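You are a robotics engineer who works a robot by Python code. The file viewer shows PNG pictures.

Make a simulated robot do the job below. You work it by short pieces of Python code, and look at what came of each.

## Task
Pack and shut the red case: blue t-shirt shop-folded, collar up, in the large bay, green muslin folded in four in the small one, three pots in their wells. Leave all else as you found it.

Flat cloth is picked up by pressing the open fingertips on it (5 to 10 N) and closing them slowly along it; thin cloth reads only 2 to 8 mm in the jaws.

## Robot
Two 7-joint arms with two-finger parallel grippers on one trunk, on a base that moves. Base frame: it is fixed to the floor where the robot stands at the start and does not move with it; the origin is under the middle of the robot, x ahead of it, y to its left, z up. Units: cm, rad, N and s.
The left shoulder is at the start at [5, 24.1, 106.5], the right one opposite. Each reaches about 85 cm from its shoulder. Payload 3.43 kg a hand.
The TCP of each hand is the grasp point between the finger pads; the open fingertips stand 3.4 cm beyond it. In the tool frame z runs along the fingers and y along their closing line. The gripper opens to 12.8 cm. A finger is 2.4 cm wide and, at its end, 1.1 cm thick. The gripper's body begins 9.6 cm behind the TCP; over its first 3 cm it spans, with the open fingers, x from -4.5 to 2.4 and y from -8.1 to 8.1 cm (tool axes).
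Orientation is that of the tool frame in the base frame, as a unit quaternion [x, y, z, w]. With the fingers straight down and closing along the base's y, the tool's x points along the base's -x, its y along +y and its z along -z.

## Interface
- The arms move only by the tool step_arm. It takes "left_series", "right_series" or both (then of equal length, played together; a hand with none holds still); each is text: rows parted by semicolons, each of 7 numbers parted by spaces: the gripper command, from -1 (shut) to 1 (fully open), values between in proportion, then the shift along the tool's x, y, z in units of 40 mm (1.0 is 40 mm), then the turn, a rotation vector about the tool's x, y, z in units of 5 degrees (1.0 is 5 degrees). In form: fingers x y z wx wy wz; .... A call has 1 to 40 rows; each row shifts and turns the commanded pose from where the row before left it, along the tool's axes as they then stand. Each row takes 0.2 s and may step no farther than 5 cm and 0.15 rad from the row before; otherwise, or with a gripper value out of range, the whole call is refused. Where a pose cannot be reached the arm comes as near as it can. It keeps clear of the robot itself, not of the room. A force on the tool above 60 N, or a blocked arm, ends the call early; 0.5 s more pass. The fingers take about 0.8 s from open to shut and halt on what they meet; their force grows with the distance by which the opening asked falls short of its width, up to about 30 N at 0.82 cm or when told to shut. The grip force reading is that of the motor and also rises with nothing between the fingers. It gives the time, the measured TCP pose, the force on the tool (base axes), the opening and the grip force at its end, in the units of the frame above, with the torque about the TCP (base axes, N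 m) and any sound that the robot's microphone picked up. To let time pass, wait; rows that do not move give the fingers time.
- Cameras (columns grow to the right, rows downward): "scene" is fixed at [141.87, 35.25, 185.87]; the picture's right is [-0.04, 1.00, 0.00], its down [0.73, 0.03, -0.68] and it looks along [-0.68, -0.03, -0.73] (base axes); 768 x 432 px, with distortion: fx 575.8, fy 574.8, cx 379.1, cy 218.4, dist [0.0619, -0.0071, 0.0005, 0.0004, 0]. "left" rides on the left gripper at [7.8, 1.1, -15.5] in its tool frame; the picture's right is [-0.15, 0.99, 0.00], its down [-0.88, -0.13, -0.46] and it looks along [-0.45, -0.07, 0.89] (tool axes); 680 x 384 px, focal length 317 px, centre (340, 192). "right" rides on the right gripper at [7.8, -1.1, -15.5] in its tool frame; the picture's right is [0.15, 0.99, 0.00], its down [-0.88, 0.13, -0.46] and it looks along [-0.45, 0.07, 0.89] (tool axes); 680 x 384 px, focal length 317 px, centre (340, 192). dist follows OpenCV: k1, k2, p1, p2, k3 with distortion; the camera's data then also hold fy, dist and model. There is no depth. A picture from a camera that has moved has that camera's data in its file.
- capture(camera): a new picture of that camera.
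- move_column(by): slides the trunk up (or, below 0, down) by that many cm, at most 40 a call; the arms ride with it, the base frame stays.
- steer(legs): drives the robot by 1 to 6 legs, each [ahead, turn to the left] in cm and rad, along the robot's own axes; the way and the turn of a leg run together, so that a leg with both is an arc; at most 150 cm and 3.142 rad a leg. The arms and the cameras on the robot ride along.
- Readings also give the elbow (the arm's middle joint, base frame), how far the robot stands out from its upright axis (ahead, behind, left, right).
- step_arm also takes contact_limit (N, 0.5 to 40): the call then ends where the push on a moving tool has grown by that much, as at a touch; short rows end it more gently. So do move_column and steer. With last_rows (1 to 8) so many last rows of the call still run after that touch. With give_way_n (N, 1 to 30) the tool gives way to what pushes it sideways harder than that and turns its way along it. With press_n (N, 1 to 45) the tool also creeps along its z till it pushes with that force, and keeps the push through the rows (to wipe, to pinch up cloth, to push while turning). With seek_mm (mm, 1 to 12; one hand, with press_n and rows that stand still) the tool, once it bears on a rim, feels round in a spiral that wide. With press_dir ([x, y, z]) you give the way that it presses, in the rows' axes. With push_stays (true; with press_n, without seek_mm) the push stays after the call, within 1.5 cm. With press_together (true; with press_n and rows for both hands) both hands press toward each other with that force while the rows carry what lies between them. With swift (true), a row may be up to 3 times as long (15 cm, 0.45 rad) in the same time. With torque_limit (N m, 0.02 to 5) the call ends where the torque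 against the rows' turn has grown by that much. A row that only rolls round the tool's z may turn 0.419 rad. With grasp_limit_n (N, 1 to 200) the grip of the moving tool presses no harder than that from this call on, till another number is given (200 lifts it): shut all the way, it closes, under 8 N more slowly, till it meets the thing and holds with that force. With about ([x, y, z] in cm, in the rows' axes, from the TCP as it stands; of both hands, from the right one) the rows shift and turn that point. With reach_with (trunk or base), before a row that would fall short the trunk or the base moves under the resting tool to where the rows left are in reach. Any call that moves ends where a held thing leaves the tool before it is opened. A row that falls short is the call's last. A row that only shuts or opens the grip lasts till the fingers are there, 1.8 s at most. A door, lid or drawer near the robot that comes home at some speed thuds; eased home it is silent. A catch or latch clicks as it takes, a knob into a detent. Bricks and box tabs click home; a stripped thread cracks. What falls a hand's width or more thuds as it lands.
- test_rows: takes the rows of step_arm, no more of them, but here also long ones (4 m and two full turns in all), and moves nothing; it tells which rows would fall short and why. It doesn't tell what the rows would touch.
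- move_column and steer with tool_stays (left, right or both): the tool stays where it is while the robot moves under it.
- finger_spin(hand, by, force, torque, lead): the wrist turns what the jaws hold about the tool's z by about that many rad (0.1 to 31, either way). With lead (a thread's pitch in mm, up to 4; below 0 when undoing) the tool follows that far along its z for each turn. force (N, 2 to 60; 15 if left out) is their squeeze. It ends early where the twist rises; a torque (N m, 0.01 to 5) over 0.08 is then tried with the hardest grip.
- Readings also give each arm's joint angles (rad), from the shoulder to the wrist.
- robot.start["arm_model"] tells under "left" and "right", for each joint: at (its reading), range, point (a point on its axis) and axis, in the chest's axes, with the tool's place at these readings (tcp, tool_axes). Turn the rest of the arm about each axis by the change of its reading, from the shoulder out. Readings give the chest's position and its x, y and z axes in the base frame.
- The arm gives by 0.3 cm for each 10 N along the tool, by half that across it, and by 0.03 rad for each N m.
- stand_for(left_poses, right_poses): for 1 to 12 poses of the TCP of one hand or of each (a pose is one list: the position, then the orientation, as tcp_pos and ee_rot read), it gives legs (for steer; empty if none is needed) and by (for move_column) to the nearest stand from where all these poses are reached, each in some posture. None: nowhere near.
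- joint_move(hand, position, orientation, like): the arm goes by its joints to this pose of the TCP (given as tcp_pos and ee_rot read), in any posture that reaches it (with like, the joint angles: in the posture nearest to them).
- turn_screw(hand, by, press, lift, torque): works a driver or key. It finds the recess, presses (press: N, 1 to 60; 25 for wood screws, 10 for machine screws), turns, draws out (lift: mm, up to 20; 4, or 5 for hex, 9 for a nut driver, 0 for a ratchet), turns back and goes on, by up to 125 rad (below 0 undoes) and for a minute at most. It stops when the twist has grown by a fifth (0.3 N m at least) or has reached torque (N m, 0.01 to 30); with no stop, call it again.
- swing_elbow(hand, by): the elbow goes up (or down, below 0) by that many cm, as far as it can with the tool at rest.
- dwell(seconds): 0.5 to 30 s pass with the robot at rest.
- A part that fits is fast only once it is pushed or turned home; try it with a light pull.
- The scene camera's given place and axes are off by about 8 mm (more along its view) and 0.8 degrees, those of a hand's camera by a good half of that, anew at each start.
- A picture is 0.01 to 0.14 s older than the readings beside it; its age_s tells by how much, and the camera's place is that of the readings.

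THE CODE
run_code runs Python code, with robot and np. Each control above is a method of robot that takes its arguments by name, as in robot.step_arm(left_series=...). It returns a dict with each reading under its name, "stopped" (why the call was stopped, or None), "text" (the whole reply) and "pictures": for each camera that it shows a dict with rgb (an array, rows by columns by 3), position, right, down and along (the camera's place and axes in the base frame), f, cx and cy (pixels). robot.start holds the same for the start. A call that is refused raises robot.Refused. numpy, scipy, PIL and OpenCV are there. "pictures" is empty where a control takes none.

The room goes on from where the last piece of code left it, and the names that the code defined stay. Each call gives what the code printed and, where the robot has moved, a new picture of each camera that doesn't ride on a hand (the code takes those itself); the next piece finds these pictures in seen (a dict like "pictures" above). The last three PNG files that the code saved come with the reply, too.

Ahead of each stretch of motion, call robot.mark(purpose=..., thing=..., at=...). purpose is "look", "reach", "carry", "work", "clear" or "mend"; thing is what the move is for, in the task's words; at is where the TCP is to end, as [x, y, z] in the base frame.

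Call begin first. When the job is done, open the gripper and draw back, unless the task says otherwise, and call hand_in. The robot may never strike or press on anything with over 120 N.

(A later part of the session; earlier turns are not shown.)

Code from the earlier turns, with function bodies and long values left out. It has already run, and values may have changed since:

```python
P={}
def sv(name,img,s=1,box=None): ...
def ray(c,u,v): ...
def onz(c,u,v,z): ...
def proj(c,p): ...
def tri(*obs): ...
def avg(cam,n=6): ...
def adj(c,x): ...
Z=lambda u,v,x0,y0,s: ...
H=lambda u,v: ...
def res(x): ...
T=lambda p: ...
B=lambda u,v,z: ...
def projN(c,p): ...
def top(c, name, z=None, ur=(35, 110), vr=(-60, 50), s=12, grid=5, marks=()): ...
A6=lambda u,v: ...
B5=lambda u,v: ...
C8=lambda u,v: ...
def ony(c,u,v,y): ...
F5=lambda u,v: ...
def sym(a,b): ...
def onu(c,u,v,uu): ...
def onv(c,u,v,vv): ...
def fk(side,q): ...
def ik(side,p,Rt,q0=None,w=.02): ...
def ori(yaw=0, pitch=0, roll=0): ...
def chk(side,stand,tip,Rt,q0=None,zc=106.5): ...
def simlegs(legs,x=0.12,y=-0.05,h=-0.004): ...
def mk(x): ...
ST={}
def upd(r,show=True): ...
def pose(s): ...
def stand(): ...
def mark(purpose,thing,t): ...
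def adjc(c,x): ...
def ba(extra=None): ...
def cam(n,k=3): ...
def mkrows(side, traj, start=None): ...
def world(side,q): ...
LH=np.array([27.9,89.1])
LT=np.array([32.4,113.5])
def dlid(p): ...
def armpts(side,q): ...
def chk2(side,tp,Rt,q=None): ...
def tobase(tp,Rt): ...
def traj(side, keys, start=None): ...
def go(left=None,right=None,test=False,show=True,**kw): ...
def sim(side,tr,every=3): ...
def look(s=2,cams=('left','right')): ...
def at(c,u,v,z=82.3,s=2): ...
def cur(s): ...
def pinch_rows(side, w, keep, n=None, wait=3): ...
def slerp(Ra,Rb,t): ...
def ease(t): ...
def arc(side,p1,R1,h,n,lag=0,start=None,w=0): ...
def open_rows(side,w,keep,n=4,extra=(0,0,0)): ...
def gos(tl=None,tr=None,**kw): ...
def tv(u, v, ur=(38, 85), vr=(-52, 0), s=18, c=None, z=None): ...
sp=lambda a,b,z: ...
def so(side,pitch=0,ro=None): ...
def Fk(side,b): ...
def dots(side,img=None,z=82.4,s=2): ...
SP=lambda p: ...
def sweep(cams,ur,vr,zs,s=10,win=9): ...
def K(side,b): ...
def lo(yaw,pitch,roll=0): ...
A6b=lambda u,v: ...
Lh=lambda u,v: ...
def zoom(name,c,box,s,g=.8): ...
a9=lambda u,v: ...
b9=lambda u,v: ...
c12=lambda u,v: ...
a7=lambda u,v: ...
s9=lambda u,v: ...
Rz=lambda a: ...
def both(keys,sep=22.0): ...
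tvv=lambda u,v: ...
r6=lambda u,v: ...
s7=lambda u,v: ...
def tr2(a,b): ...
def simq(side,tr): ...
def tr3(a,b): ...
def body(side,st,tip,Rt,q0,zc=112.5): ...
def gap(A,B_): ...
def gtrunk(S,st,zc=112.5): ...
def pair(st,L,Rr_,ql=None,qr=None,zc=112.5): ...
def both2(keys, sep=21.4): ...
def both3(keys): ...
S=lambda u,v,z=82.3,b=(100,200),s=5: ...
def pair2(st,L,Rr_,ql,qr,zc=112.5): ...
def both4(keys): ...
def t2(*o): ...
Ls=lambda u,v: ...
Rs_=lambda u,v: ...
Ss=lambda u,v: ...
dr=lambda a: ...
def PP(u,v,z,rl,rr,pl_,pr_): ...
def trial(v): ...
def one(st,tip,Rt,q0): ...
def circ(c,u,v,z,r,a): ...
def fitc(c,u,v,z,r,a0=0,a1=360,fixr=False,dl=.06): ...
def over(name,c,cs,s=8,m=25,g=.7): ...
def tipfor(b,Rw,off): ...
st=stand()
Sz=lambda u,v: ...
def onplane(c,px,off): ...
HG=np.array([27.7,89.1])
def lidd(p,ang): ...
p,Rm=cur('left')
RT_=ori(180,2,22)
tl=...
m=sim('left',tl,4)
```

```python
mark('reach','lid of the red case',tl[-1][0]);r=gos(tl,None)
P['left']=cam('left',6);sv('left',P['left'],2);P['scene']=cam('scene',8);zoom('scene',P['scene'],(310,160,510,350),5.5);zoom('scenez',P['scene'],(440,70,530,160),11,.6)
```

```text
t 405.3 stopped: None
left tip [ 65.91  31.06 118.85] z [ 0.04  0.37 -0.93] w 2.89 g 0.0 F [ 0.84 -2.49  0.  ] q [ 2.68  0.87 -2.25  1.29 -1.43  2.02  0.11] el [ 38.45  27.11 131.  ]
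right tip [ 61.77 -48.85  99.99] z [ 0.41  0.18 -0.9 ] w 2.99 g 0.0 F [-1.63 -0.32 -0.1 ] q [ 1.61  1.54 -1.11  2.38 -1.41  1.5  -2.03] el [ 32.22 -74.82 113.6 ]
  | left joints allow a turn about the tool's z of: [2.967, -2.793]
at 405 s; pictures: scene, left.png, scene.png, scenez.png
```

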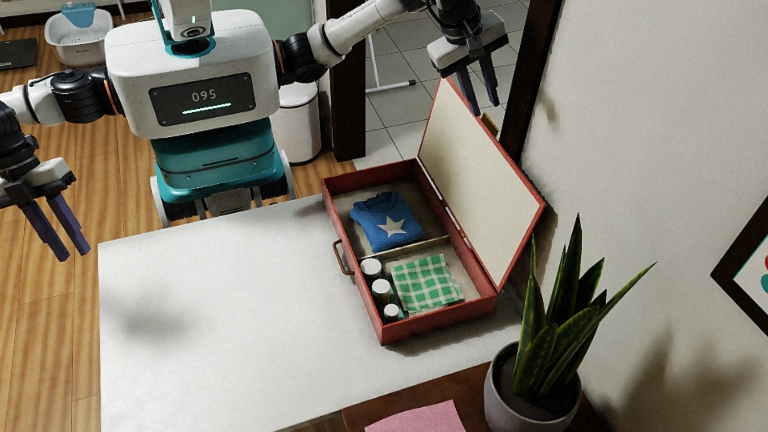

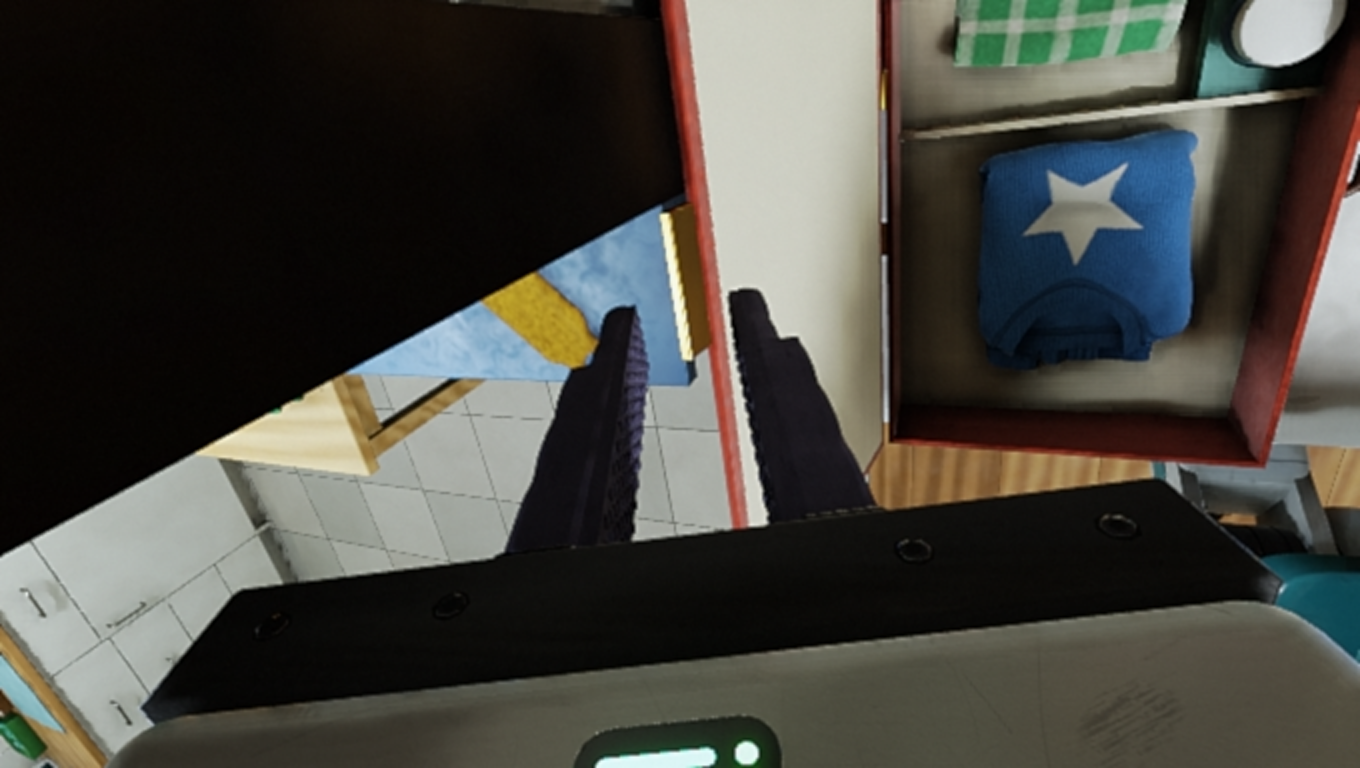

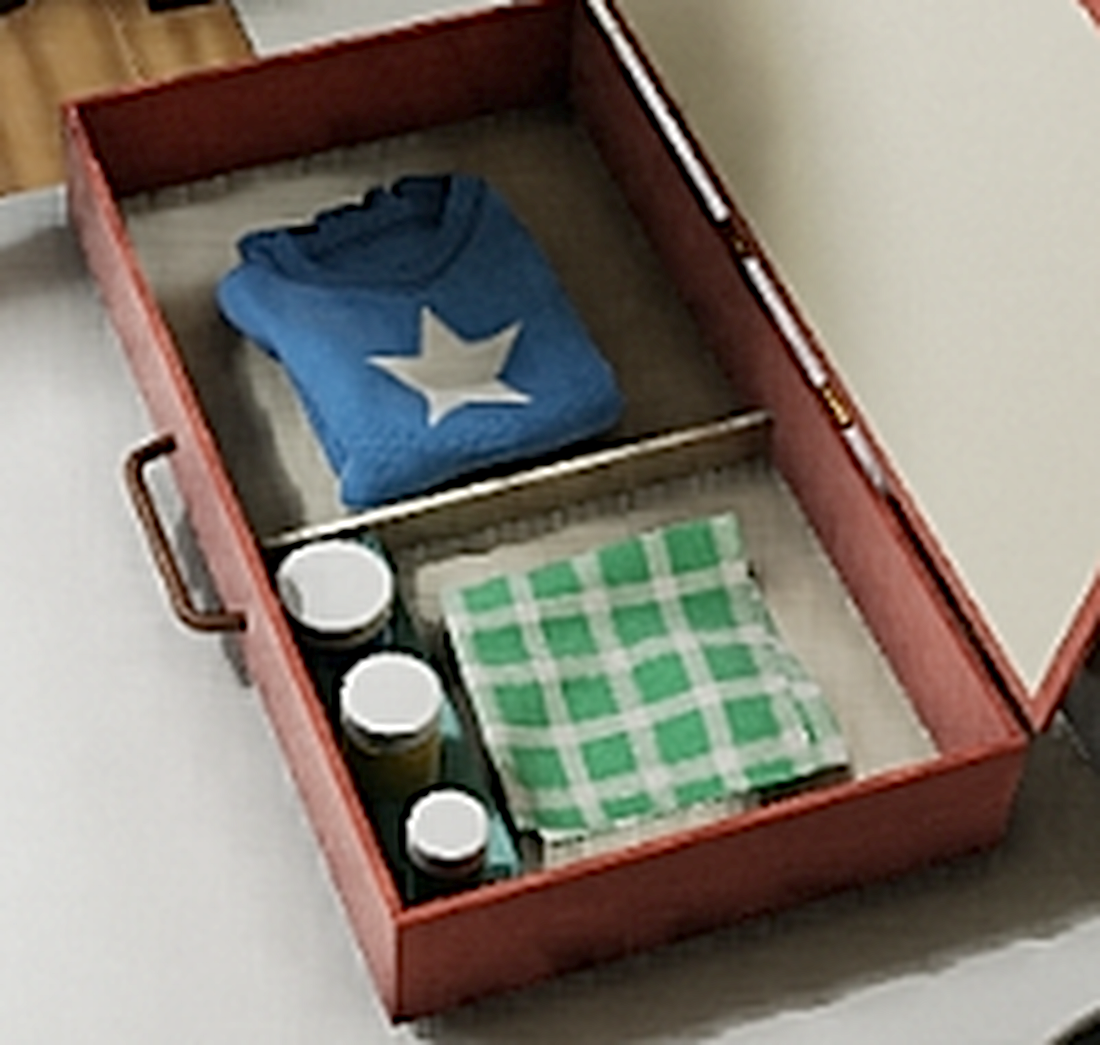

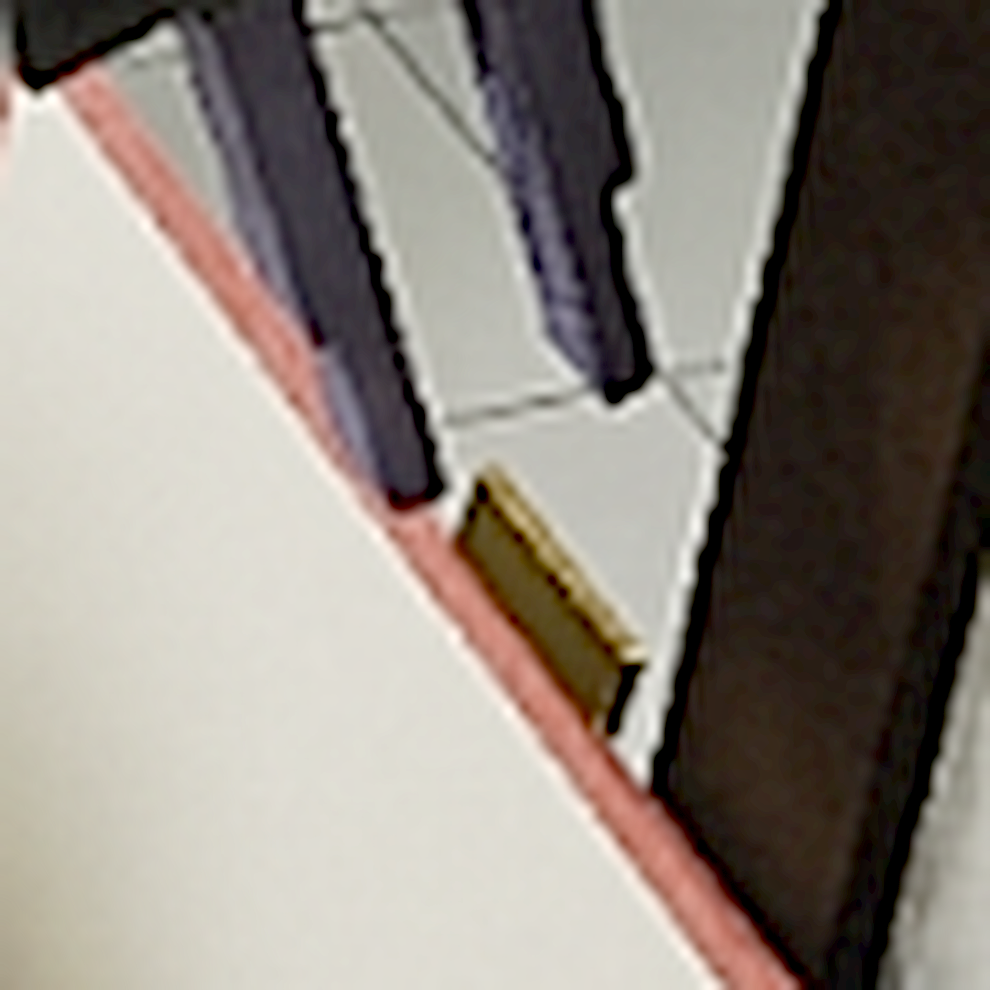

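```python
zoom('leftz',P['left'],(300,85,390,200),9,.6);zoom('leftz2',P['left'],(420,20,470,230),5,.5)
```

```text
at 405 s; pictures: leftz.png, leftz2.png
```

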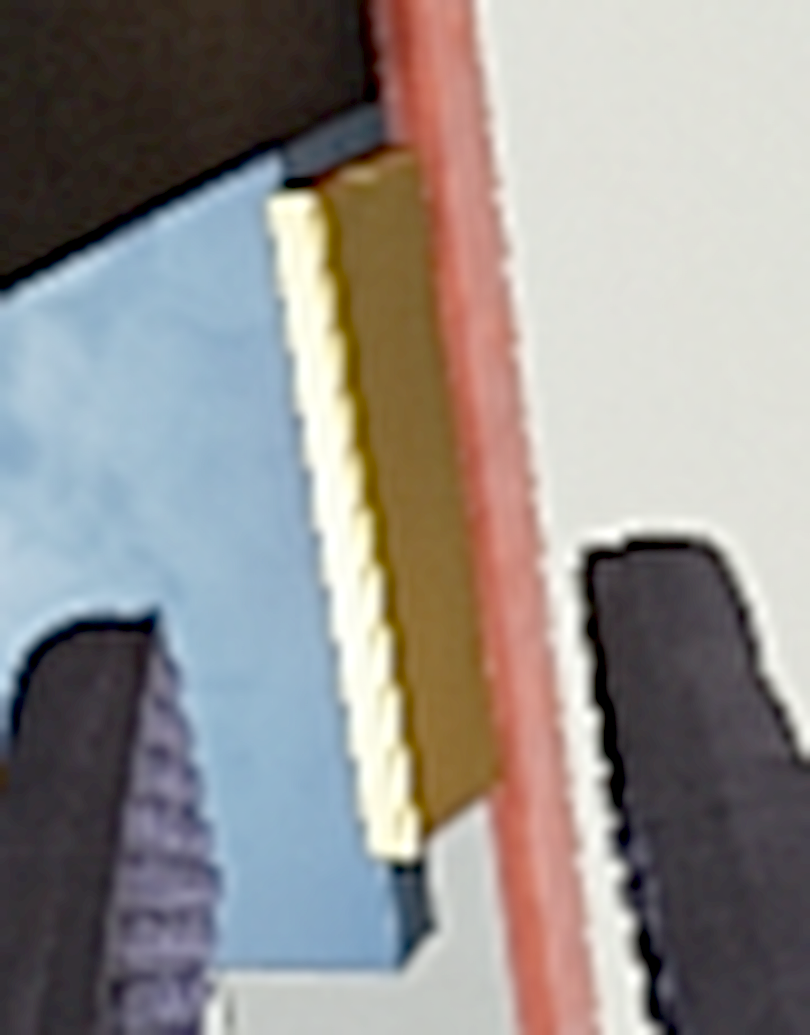

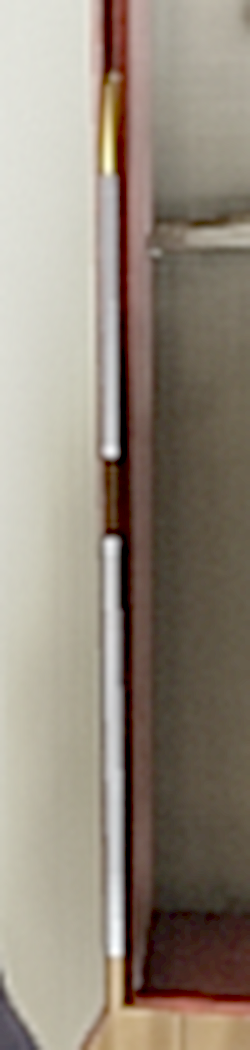

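```python
Lz=lambda u,v:(P['left'],*Z(u,v,300,85,9));Sz=lambda u,v:(P['scene'],*Z(u,v,440,70,11))
for nm,a,b_ in[('end in far',(322,192),(618,668)),('end in near',(418,860),(478,485)),('end out far',(268,195),(645,660)),('end out near',(370,857),(492,465)),('base far',(415,150),(597,728)),('base near',(497,785),(452,543))]:
    print(nm,t2(Lz(*a),Sz(*b_)))
L2=lambda u,v:(P['left'],*Z(u,v,420,20,5));S2=lambda u,v:(P['scene'],*Z(u,v,310,160,5.5))
print('hinge',t2(L2(110,125),S2(835,405)),t2(L2(113,497),S2(740,243)))
print('front corner',t2((P['left'],*H(1265,464)),S2(65,105)),'rim',at('left',1265,464,89),at('left',890,443,89))
print(cur('left'),stand())
```

```text
end in far (array([ 69.02,  32.39, 115.47]), [0.01, 0.01])
end in near (array([ 62.82,  32.74, 114.92]), [0.05, 0.05])
end out far (array([ 69.05,  32.86, 115.54]), [0.02, 0.02])
end out near (array([ 63.13,  32.84, 115.57]), [0.02, 0.02])
base far (array([ 69.09,  32.1 , 114.23]), [0.06, 0.06])
base near (array([ 63.19,  32.21, 113.99]), [0.03, 0.03])
hinge (array([71.04, 27.67, 89.01]), [0.1, 0.1]) (array([61.06, 27.78, 88.75]), [0.18, 0.18])
front corner (array([44.01,  2.76, 88.95]), [0.07, 0.07]) rim [43.97  2.73 89.  ] [43.63 27.37 89.  ]
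(array([ 65.91,  31.06, 118.85]), array([[ 1.  ,  0.  ,  0.04],
       [-0.01, -0.93,  0.37],
       [ 0.03, -0.37, -0.93]])) (np.float64(23.475867363493123), np.float64(-20.06185812759323), np.float64(0.7599455691282726))
at 405 s; pictures: none, as the robot has not moved
```

```python
HG=np.array([27.72,89.0]);A0=99.0
def lidxy(ang,r,n):
    a=np.radians(ang);return HG+np.outer(np.atleast_1d(r),[-np.cos(a),np.sin(a)])+np.outer(np.atleast_1d(n),[np.sin(a),np.cos(a)])
print(lidxy(A0,[26.9,26.9,25.45,25.45],[.55,1.0,.55,0]))
pts=np.array([(r_,n_) for r_ in np.linspace(20,25.45,60) for n_ in(0,.55)]+[(r_,n_) for r_ in np.linspace(24,26.9,40) for n_ in(.55,1.0)])
def lidpose(ang,d,w,gi=None):
    ln=22+41*(A0-max(ang,0))/A0;l=np.radians(ln);z=np.array([np.sin(l),-np.cos(l)]);y=np.array([np.cos(l),np.sin(l)])
    Qp=lidxy(ang,26.9,.78)[0];X=lidxy(ang,pts[:,0],pts[:,1])-Qp;k=X@z<=d;o=(X[k]@y).max();i=-(X[k]@y).min()
    s=(o-i)/2 if gi is None else w/2-i-gi
    t=Qp+d*z+s*y;return np.array([66.05,*t]),ori(180,1,ln),round(o+i,2)
for ang in(99,88,75,60,40,20,10,0): print(ang,lidpose(ang,1.6,2.3,0)[::2])
p,Rm=cur('left');g,Rg,need=lidpose(A0,1.6,2.89);print(g,need)
tl=traj('left',[(4,g-2.4*Rg[:,2],Rg,2.89),(9,g,Rg,2.89)],start=(p,Rm,2.89));tl=[(a,b_,3.0) for a,b_,_ in tl]
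mark('reach','lid of the red case',g);r=gos(tl,None,contact_limit=8)
P['left']=cam('left',6);zoom('leftz',P['left'],(290,95,400,230),7,.6);P['scene']=cam('scene',6);zoom('scenez',P['scene'],(440,70,530,160),11,.6)
```

```text
[[ 32.47 115.48]
 [ 32.92 115.41]
 [ 32.24 114.05]
 [ 31.7  114.14]]
99 (array([ 66.05,  32.65, 113.7 ]), np.float64(2.03))
88 (array([ 66.05,  27.89, 114.29]), np.float64(1.78))
75 (array([ 66.05,  22.25, 113.76]), np.float64(1.49))
60 (array([ 66.05,  16.04, 111.51]), np.float64(1.23))
40 (array([ 66.05,   9.09, 106.12]), np.float64(1.01))
20 (array([66.05,  4.55, 98.77]), np.float64(0.88))
10 (array([66.05,  3.22, 94.41]), np.float64(1.06))
0 (array([66.05,  2.67, 89.9 ]), np.float64(1.24))
[ 66.05  32.53 113.65] 2.03
t 408.0 stopped: None
left tip [ 66.11  32.53 113.67] z [ 0.02  0.38 -0.93] w 2.89 g 0.0 F [ 1.25 -2.   -0.2 ] q [ 2.66  0.96 -2.31  1.42 -1.46  1.94  0.16] el [ 37.89  28.94 128.8 ]
right tip [ 61.77 -48.85  99.99] z [ 0.41  0.18 -0.9 ] w 2.99 g 0.0 F [-1.6  -0.23 -0.1 ] q [ 1.61  1.54 -1.11  2.38 -1.42  1.5  -2.03] el [ 32.22 -74.82 113.6 ]
  | left joints allow a turn about the tool's z of: [3.142, -2.793]
at 408 s; pictures: scene, leftz.png, scenez.png
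```

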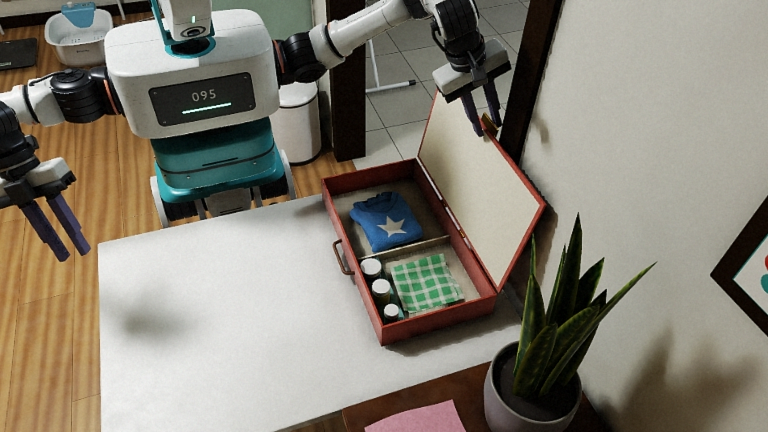

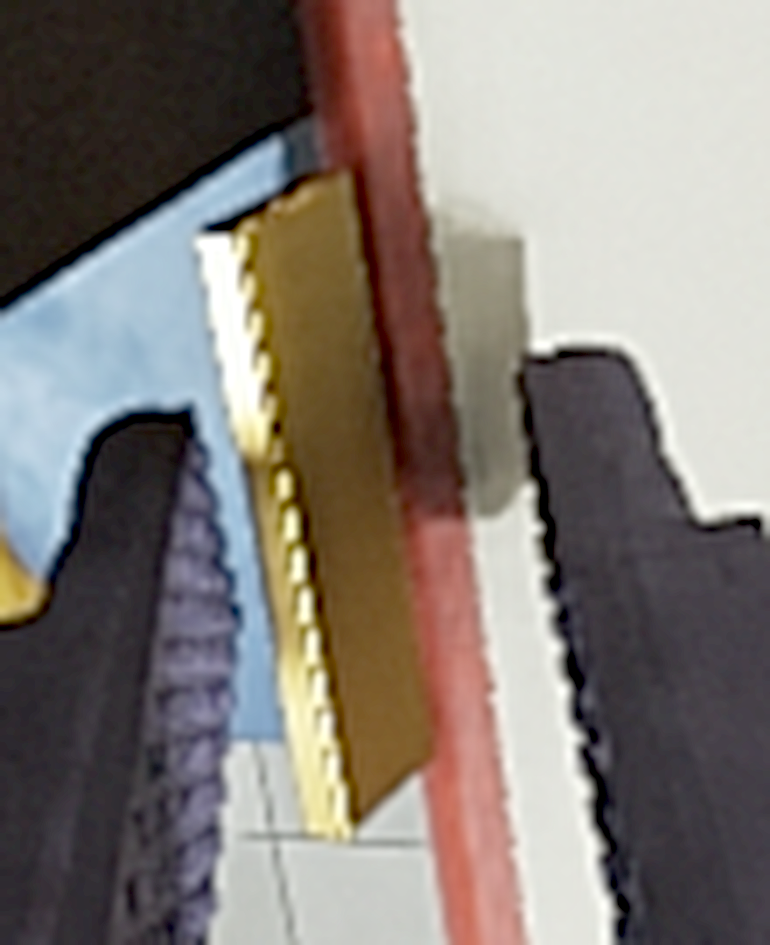

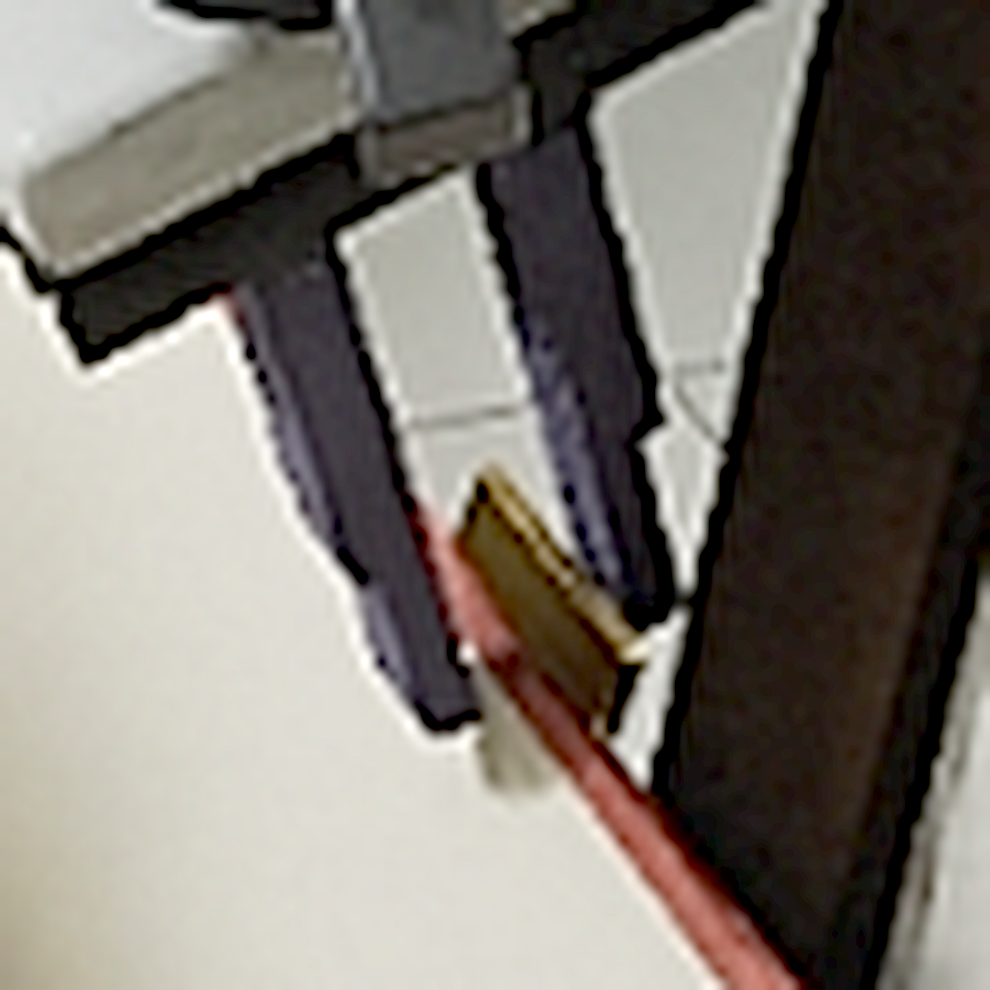

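```python
n=38;tl=[]
for i in range(1,n+1):
    t=i/n;s=.55*ease(t)+.45*t if t<1 else 1;ang=A0-(A0-11)*ease(t)*.6-(A0-11)*t*.4
    d=np.interp(ang,[11,25,70,99],[1.9,2.3,2.3,1.6]);we=np.interp(ang,[70,86,99],[2.25,2.6,2.89]);gi=np.interp(ang,[80,99],[.1,.43])
    g,Rg,need=lidpose(ang,d,we,gi);tl.append((g,Rg,3.0 if ang>80 else 2.3))
print(np.array([np.r_[a[0],a[2]] for a in tl])[::4])
q=np.array(ST['left_joint angles']);mm=[]
for i,(g,Rg,w) in enumerate(tl):
    q,e,el,S_=body('left',stand(),g,Rg,q);A=S_[:14];ang=np.degrees(np.arctan2(g[2]-HG[1],HG[0]-g[1]));mm.append((lidd(A[:,:3],ang)-A[:,3]).min())
print(np.round(mm[::4],1),min(mm))
if min(mm)>5:
    mark('work','lid of the red case',lidpose(0,1.4,2.25,0)[0]);r=gos(tl,None)
    P['left']=cam('left',6);sv('left',P['left'],2);zoom('leftz',P['left'],(290,95,400,230),7,.6);P['scene']=cam('scene',6);zoom('scenez',P['scene'],(280,190,400,300),9,.7)
```

```text
[[ 66.05  31.88 113.75   3.  ]
 [ 66.05  28.73 113.98   3.  ]
 [ 66.05  24.98 113.72   3.  ]
 [ 66.05  20.74 112.63   2.3 ]
 [ 66.05  16.48 110.92   2.3 ]
 [ 66.05  12.53 108.39   2.3 ]
 [ 66.05   9.18 105.17   2.3 ]
 [ 66.05   6.64 101.61   2.3 ]
 [ 66.05   4.83  98.19   2.3 ]
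 [ 66.05   3.69  95.23   2.3 ]]
[10.8 10.2  9.6  9.3  9.3  9.6 10.9 12.7 15.  17.1] 9.097750317511531
t 415.8 stopped: None
left tip [66.04  3.45 94.6 ] z [ 0.02  0.85 -0.52] w 2.21 g 0.7 F [ 1.47 -0.91 -2.1 ] q [ 2.08 -0.02 -2.3   1.64 -1.29  1.87  1.28] el [ 55.96   2.7  126.5 ]
right tip [ 61.78 -48.87  99.98] z [ 0.41  0.18 -0.9 ] w 2.99 g 0.1 F [-1.21 -0.6  -0.1 ] q [ 1.61  1.54 -1.11  2.38 -1.41  1.5  -2.03] el [ 32.35 -74.76 113.5 ]
  | left joints allow a turn about the tool's z of: [4.189, -1.745]
at 416 s; pictures: scene, left.png, leftz.png, scenez.png
```

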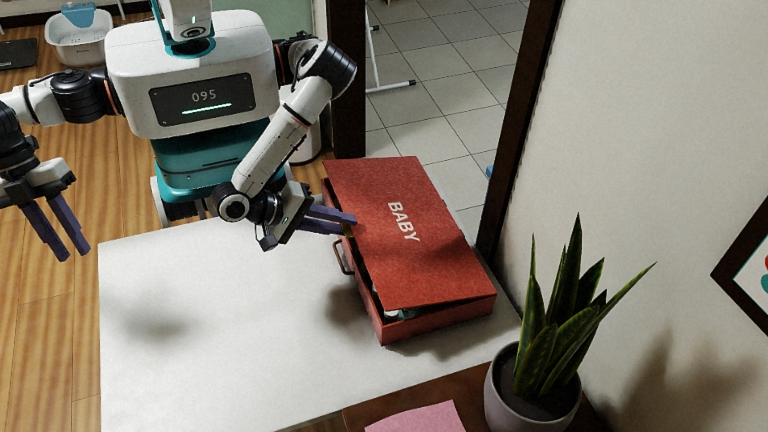

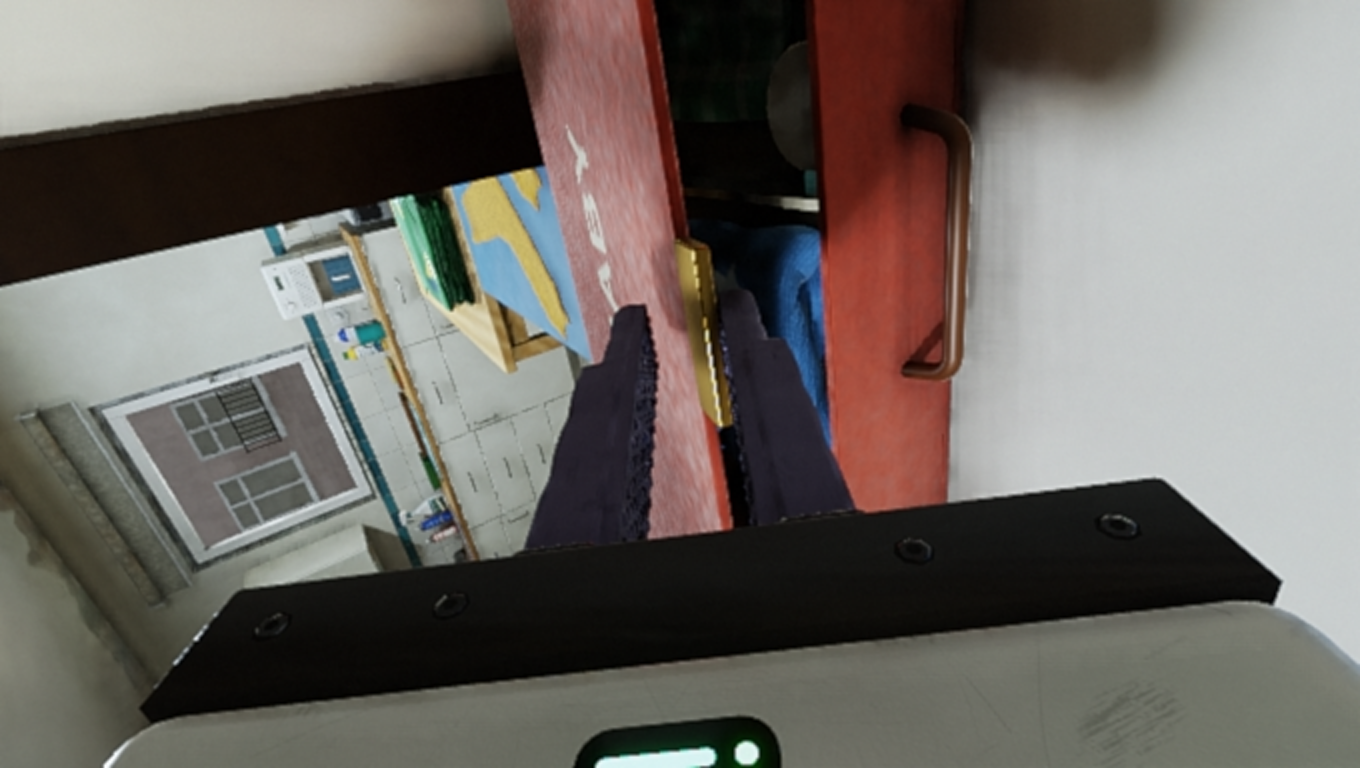

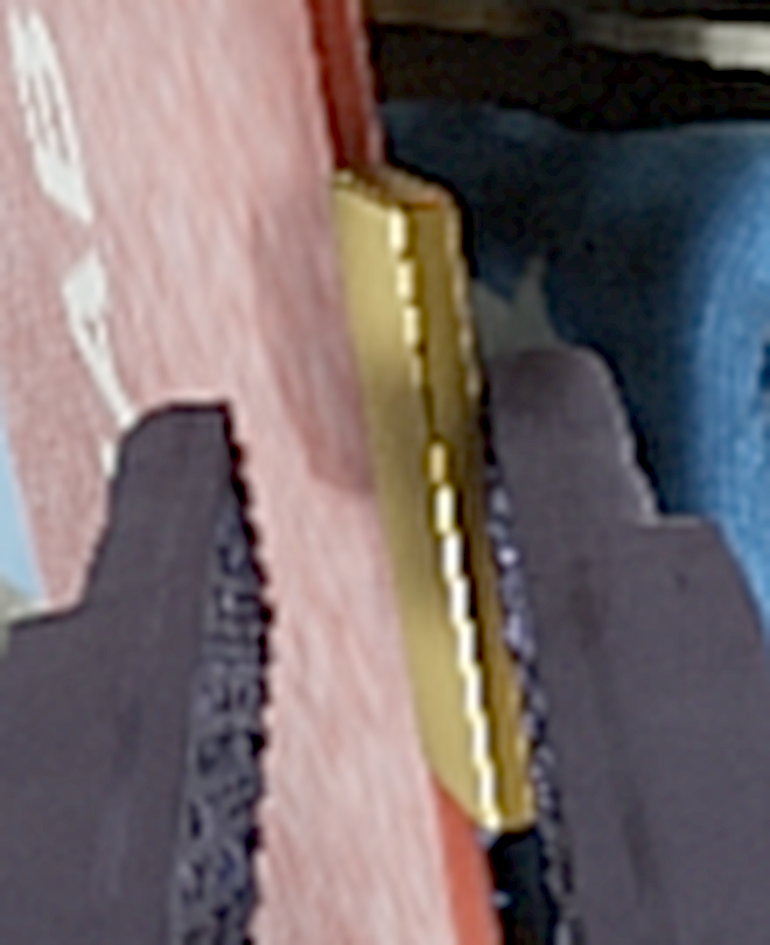

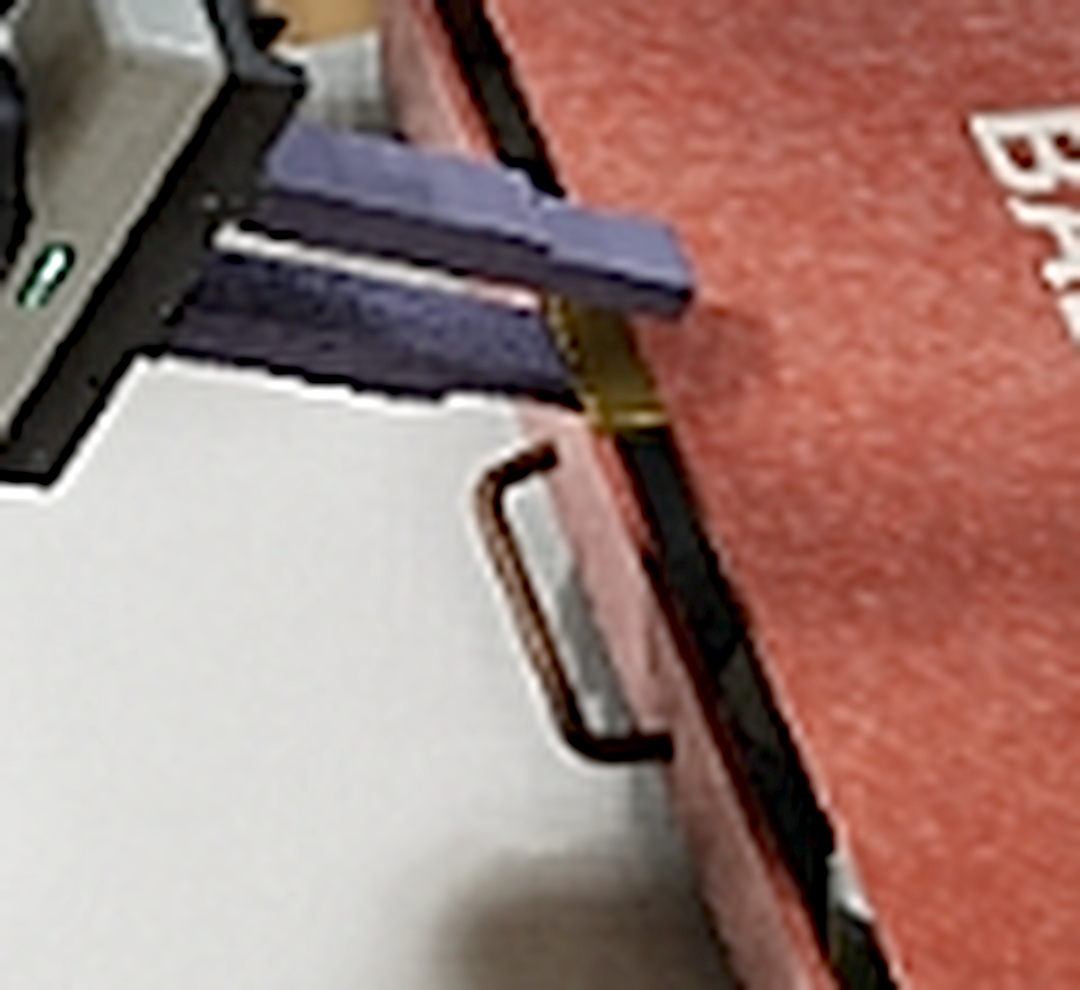

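```python
Lz=lambda u,v:(P['left'],*Z(u,v,290,95,7));Sz=lambda u,v:(P['scene'],*Z(u,v,280,190,9))
print('tab end top far',t2(Lz(398,208),Sz(597,410)),'base top far',t2(Lz(335,175),Sz(663,412)))
for px in[(398,208),(455,205),(335,175),(383,165)]: print(px,np.round(T(onu(P['left'],*Z(*px,290,95,7),69.05)) if False else (lambda o,d:T(o)+T(d)*(69.05-T(o)[0])/T(d)[0])(*ray(P['left'],*Z(*px,290,95,7))),2))
for px in[(492,828),(535,825),(432,768)]: print(px,np.round((lambda o,d:T(o)+T(d)*(63.1-T(o)[0])/T(d)[0])(*ray(P['left'],*Z(*px,290,95,7))),2))
print('rim',at('left',810,20,89),at('left',822,230,89),'wall foot',at('left',965,20,82.1),at('left',948,480,82.1))
print('handle',t2((P['left'],*H(957,130)),Sz(585,745)),t2((P['left'],*H(950,368)),Sz(487,490)))
p,Rm=cur('left');print('lower pad tip',p+Rm[:,1]*1.1,p-Rm[:,1]*1.1)
```

```text
tab end top far (array([68.84,  1.57, 95.05]), [0.21, 0.21]) base top far (array([68.91,  3.14, 94.64]), [0.11, 0.11])
(398, 208) [69.05  1.34 95.03]
(455, 205) [69.05  0.94 94.74]
(335, 175) [69.05  2.89 94.69]
(383, 165) [69.05  2.74 94.29]
(492, 828) [63.1   1.46 94.96]
(535, 825) [63.1   1.21 94.64]
(432, 768) [63.1   2.87 94.7 ]
rim [74.35  2.63 89.  ] [67.93  2.66 89.  ] wall foot [73.62  2.39 82.1 ] [53.95  2.48 82.1 ]
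handle (array([70.41,  0.5 , 84.95]), [0.08, 0.08]) (array([61.58,  0.62, 84.69]), [0.01, 0.01])
lower pad tip [66.03  2.87 93.66] [66.04  4.02 95.53]
at 416 s; pictures: none, as the robot has not moved
```

```python
p,Rm=cur('left')
def padtip(v,z,ln):
    Rg=ori(180,1,ln);return np.array([66.04,v,z])-Rg[:,1]*1.1,Rg,2.3
tl=traj('left',[(5,*padtip(2.35,91.5,59.5)),(11,*padtip(2.05,89.3,60.5)),(20,*padtip(2.0,87.95,61))],start=(p,Rm,2.3))
mark('work','lid of the red case',tl[-1][0]);r=gos(tl,None,contact_limit=8)
P['left']=cam('left',6);sv('left',P['left'],2);zoom('leftz',P['left'],(290,60,420,230),6,.6);P['scene']=cam('scene',6);zoom('scenez',P['scene'],(300,160,510,355),5,.7)
```

```text
t 420.0 stopped: None
left tip [66.09  2.62 88.94] z [ 0.02  0.87 -0.48] w 2.21 g 0.1 F [-0.57 -0.63  0.4 ] q [ 1.94 -0.12 -2.38  1.55 -1.32  1.83  1.34] el [ 57.34  -0.33 122.2 ]
right tip [ 61.77 -48.85  99.99] z [ 0.41  0.18 -0.9 ] w 2.99 g 0.1 F [-1.21 -0.6   0.4 ] q [ 1.61  1.54 -1.11  2.38 -1.41  1.5  -2.03] el [ 32.35 -74.76 113.6 ]
  | left joints allow a turn about the tool's z of: [4.363, -1.571]
at 420 s; pictures: scene, left.png, leftz.png, scenez.png
```

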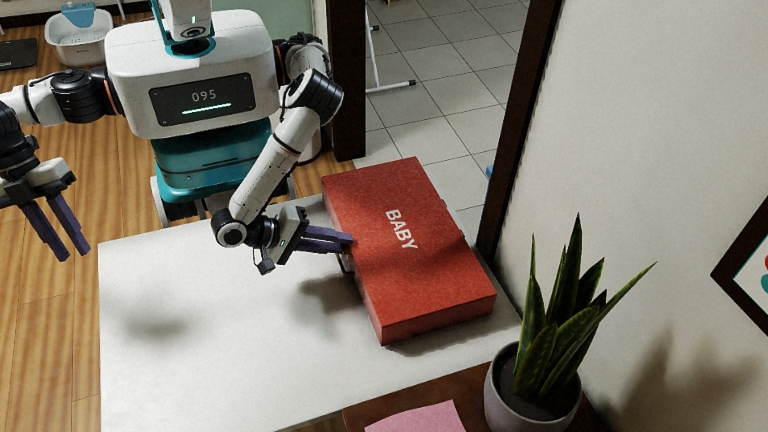

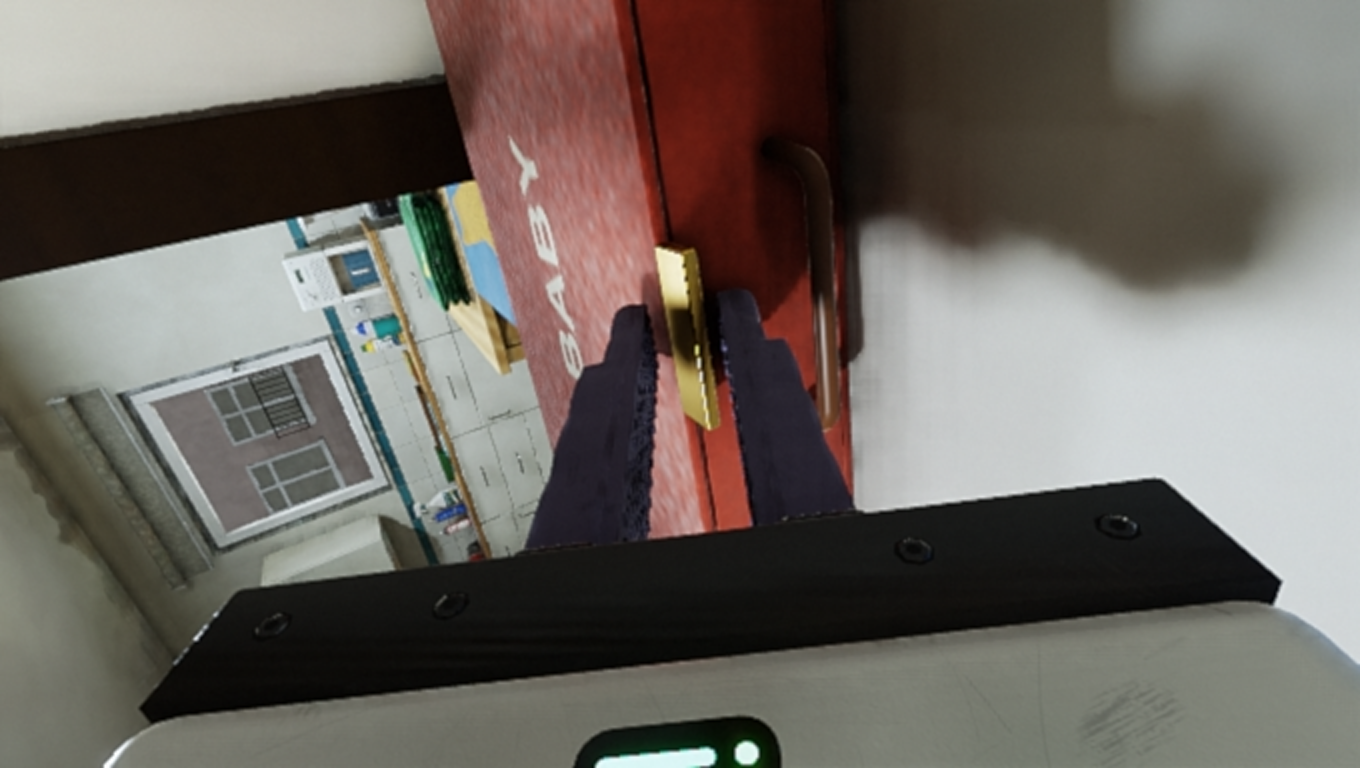

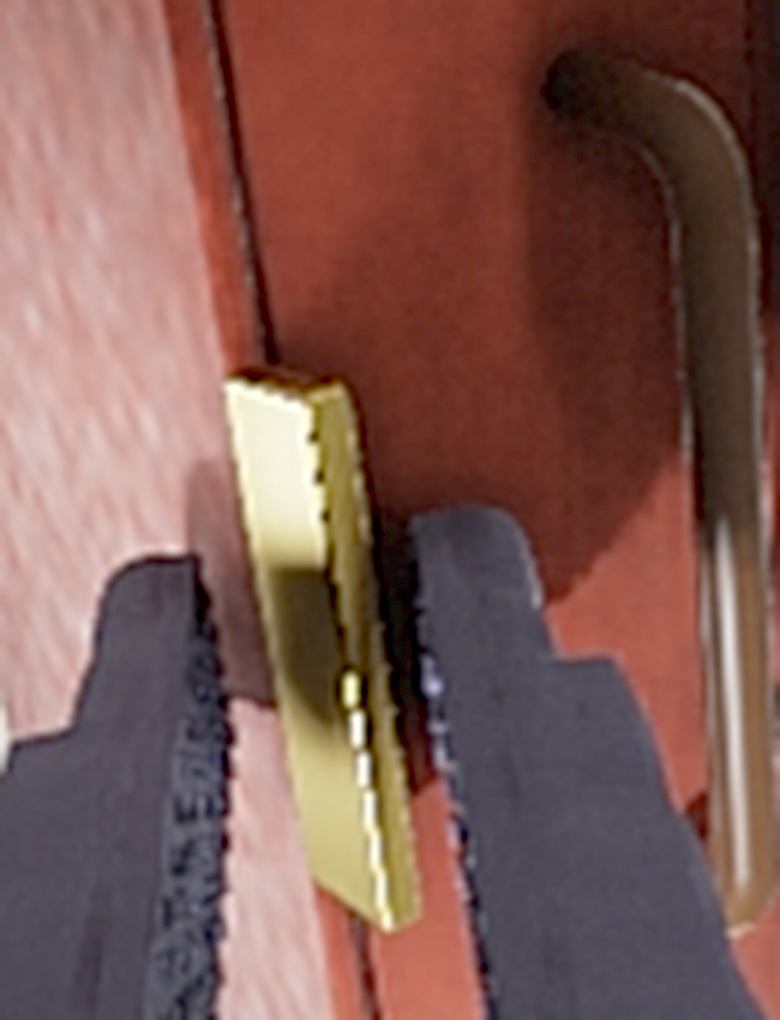

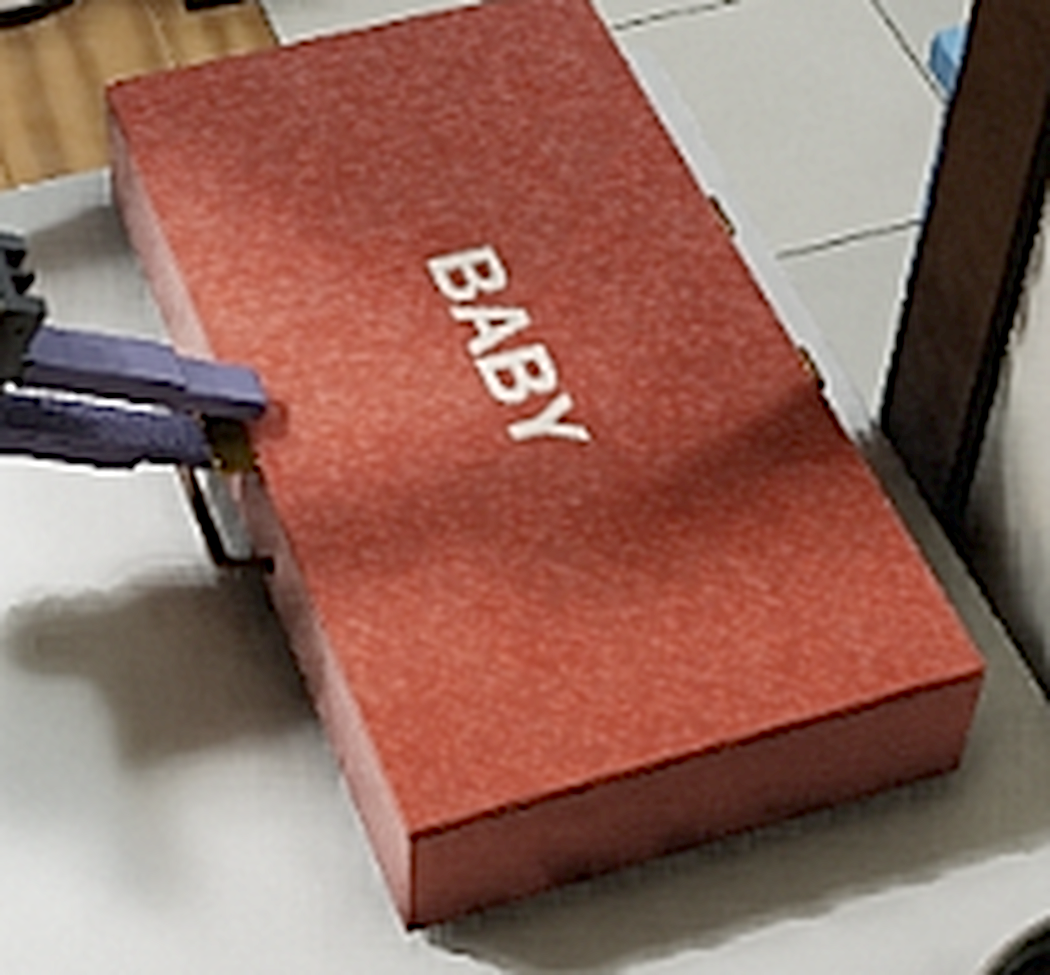

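```python
p,Rm=cur('left')
tl=[(p+[0,0,-.13*i],Rm,2.3) for i in range(1,10)]
mark('work','lid of the red case',tl[-1][0]);r=gos(tl,None,contact_limit=14)
print([l for l in r['text'].split('\n') if 'sound' in l.lower() or 'click' in l.lower()])
P['left']=cam('left',6);zoom('leftz',P['left'],(290,60,420,230),6,.6)
```

```text
t 422.5 stopped: stopped in row 9 (left hand): the force on the tool changed by as much as was asked; the commanded pose now lies on the row's line, as far along as the tool got
left tip [66.09  2.61 88.61] z [ 0.02  0.88 -0.47] w 2.26 g 0.9 F [-1.67 -0.41  1.9 ] q [ 1.92 -0.13 -2.39  1.54 -1.32  1.84  1.35] el [ 57.51  -0.72 121.7 ]
right tip [ 61.75 -48.87 100.  ] z [ 0.41  0.18 -0.9 ] w 2.99 g 0.0 F [-1.67 -0.41  0.7 ] q [ 1.61  1.54 -1.11  2.38 -1.41  1.5  -2.03] el [ 32.35 -74.76 113.5 ]
  | left joints allow a turn about the tool's z of: [4.363, -1.571]
  | stopped in row 9 (left hand): the force on the tool changed by as much as was asked; the commanded pose now lies on the row's line, as far along as the tool got
[]
at 422 s; pictures: scene, leftz.png
```

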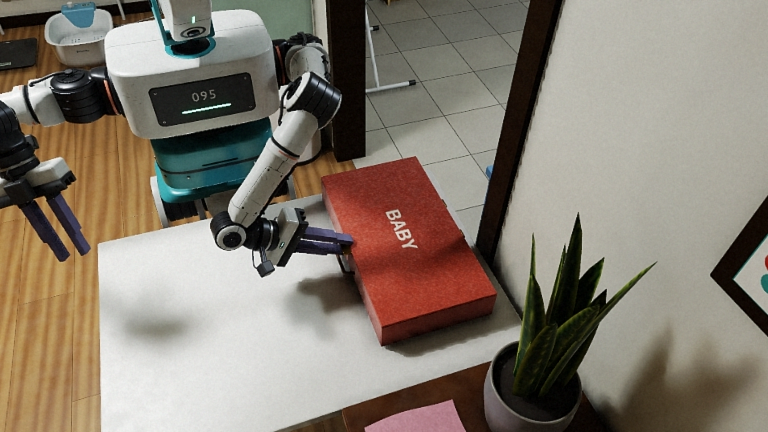

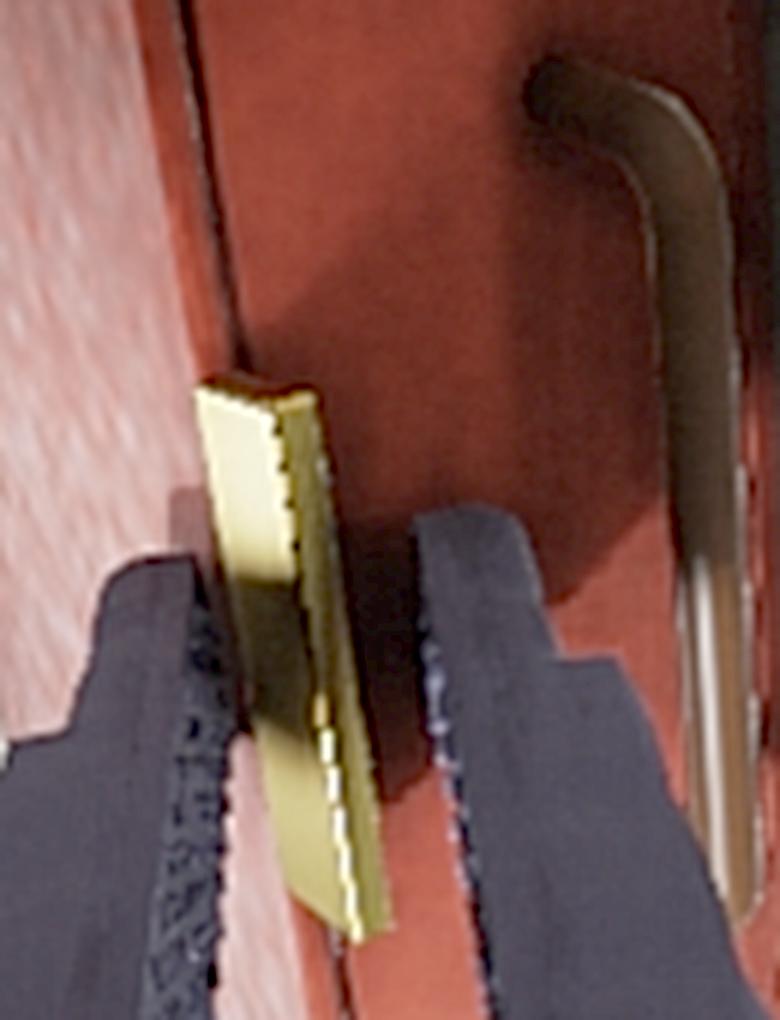

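```python
p,Rm=cur('left');pr,Rr=cur('right')
tl=traj('left',[(2,p+[0,-.1,.45],Rm,2.3),(7,p+[0,0,.45]-4.5*Rm[:,2],Rm,2.3),(13,(64,-7,97),ori(180,2,44),7),(21,(62,-10,103),ori(180,4,20),10)],start=(p,Rm,2.3))
tr=[(pr,Rr,3.0)]*10+[(pr,Rr,10)]*11
m=simq('left',tl);print(m)
mark('clear','lid of the red case',tl[-1][0]);r=gos(tl,tr,grasp_limit_n=200)
P['left']=cam('left',6);sv('left',P['left'],2);P['scene']=cam('scene',6);zoom('scenez',P['scene'],(300,150,510,355),5,.7)
s0=robot.start['pictures']['scene']['rgb'];sv('cmp',np.vstack([s0,P['scene']['rgb']]),1.4)
```

```text
(array([27.43, 22.75]), 'left 20 [ 62. -10. 103.] [ 2.28  0.22 -1.85  1.73 -1.04  1.72  1.32] 0.0 [ 51.63   9.38 132.2 ] [27.43 33.76]')
t 427.0 stopped: None
left tip [ 62.    -9.85 103.05] z [ 0.07  0.32 -0.94] w 10.01 g 0.1 F [ 1.71 -1.11 -2.1 ] q [ 2.33  0.22 -1.9   1.74 -1.    1.67  1.3 ] el [ 50.75   9.62 133.3 ]
right tip [ 61.77 -48.87 100.  ] z [ 0.41  0.18 -0.9 ] w 9.96 g 0.0 F [-1.21  0.48  1.7 ] q [ 1.61  1.54 -1.11  2.38 -1.41  1.5  -2.04] el [ 32.22 -74.82 113.59]
  | left joints allow a turn about the tool's z of: [4.363, -2.269]
  | right joints allow a turn about the tool's z of: [4.887, -0.873]
at 427 s; pictures: scene, left.png, scenez.png, cmp.png
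```

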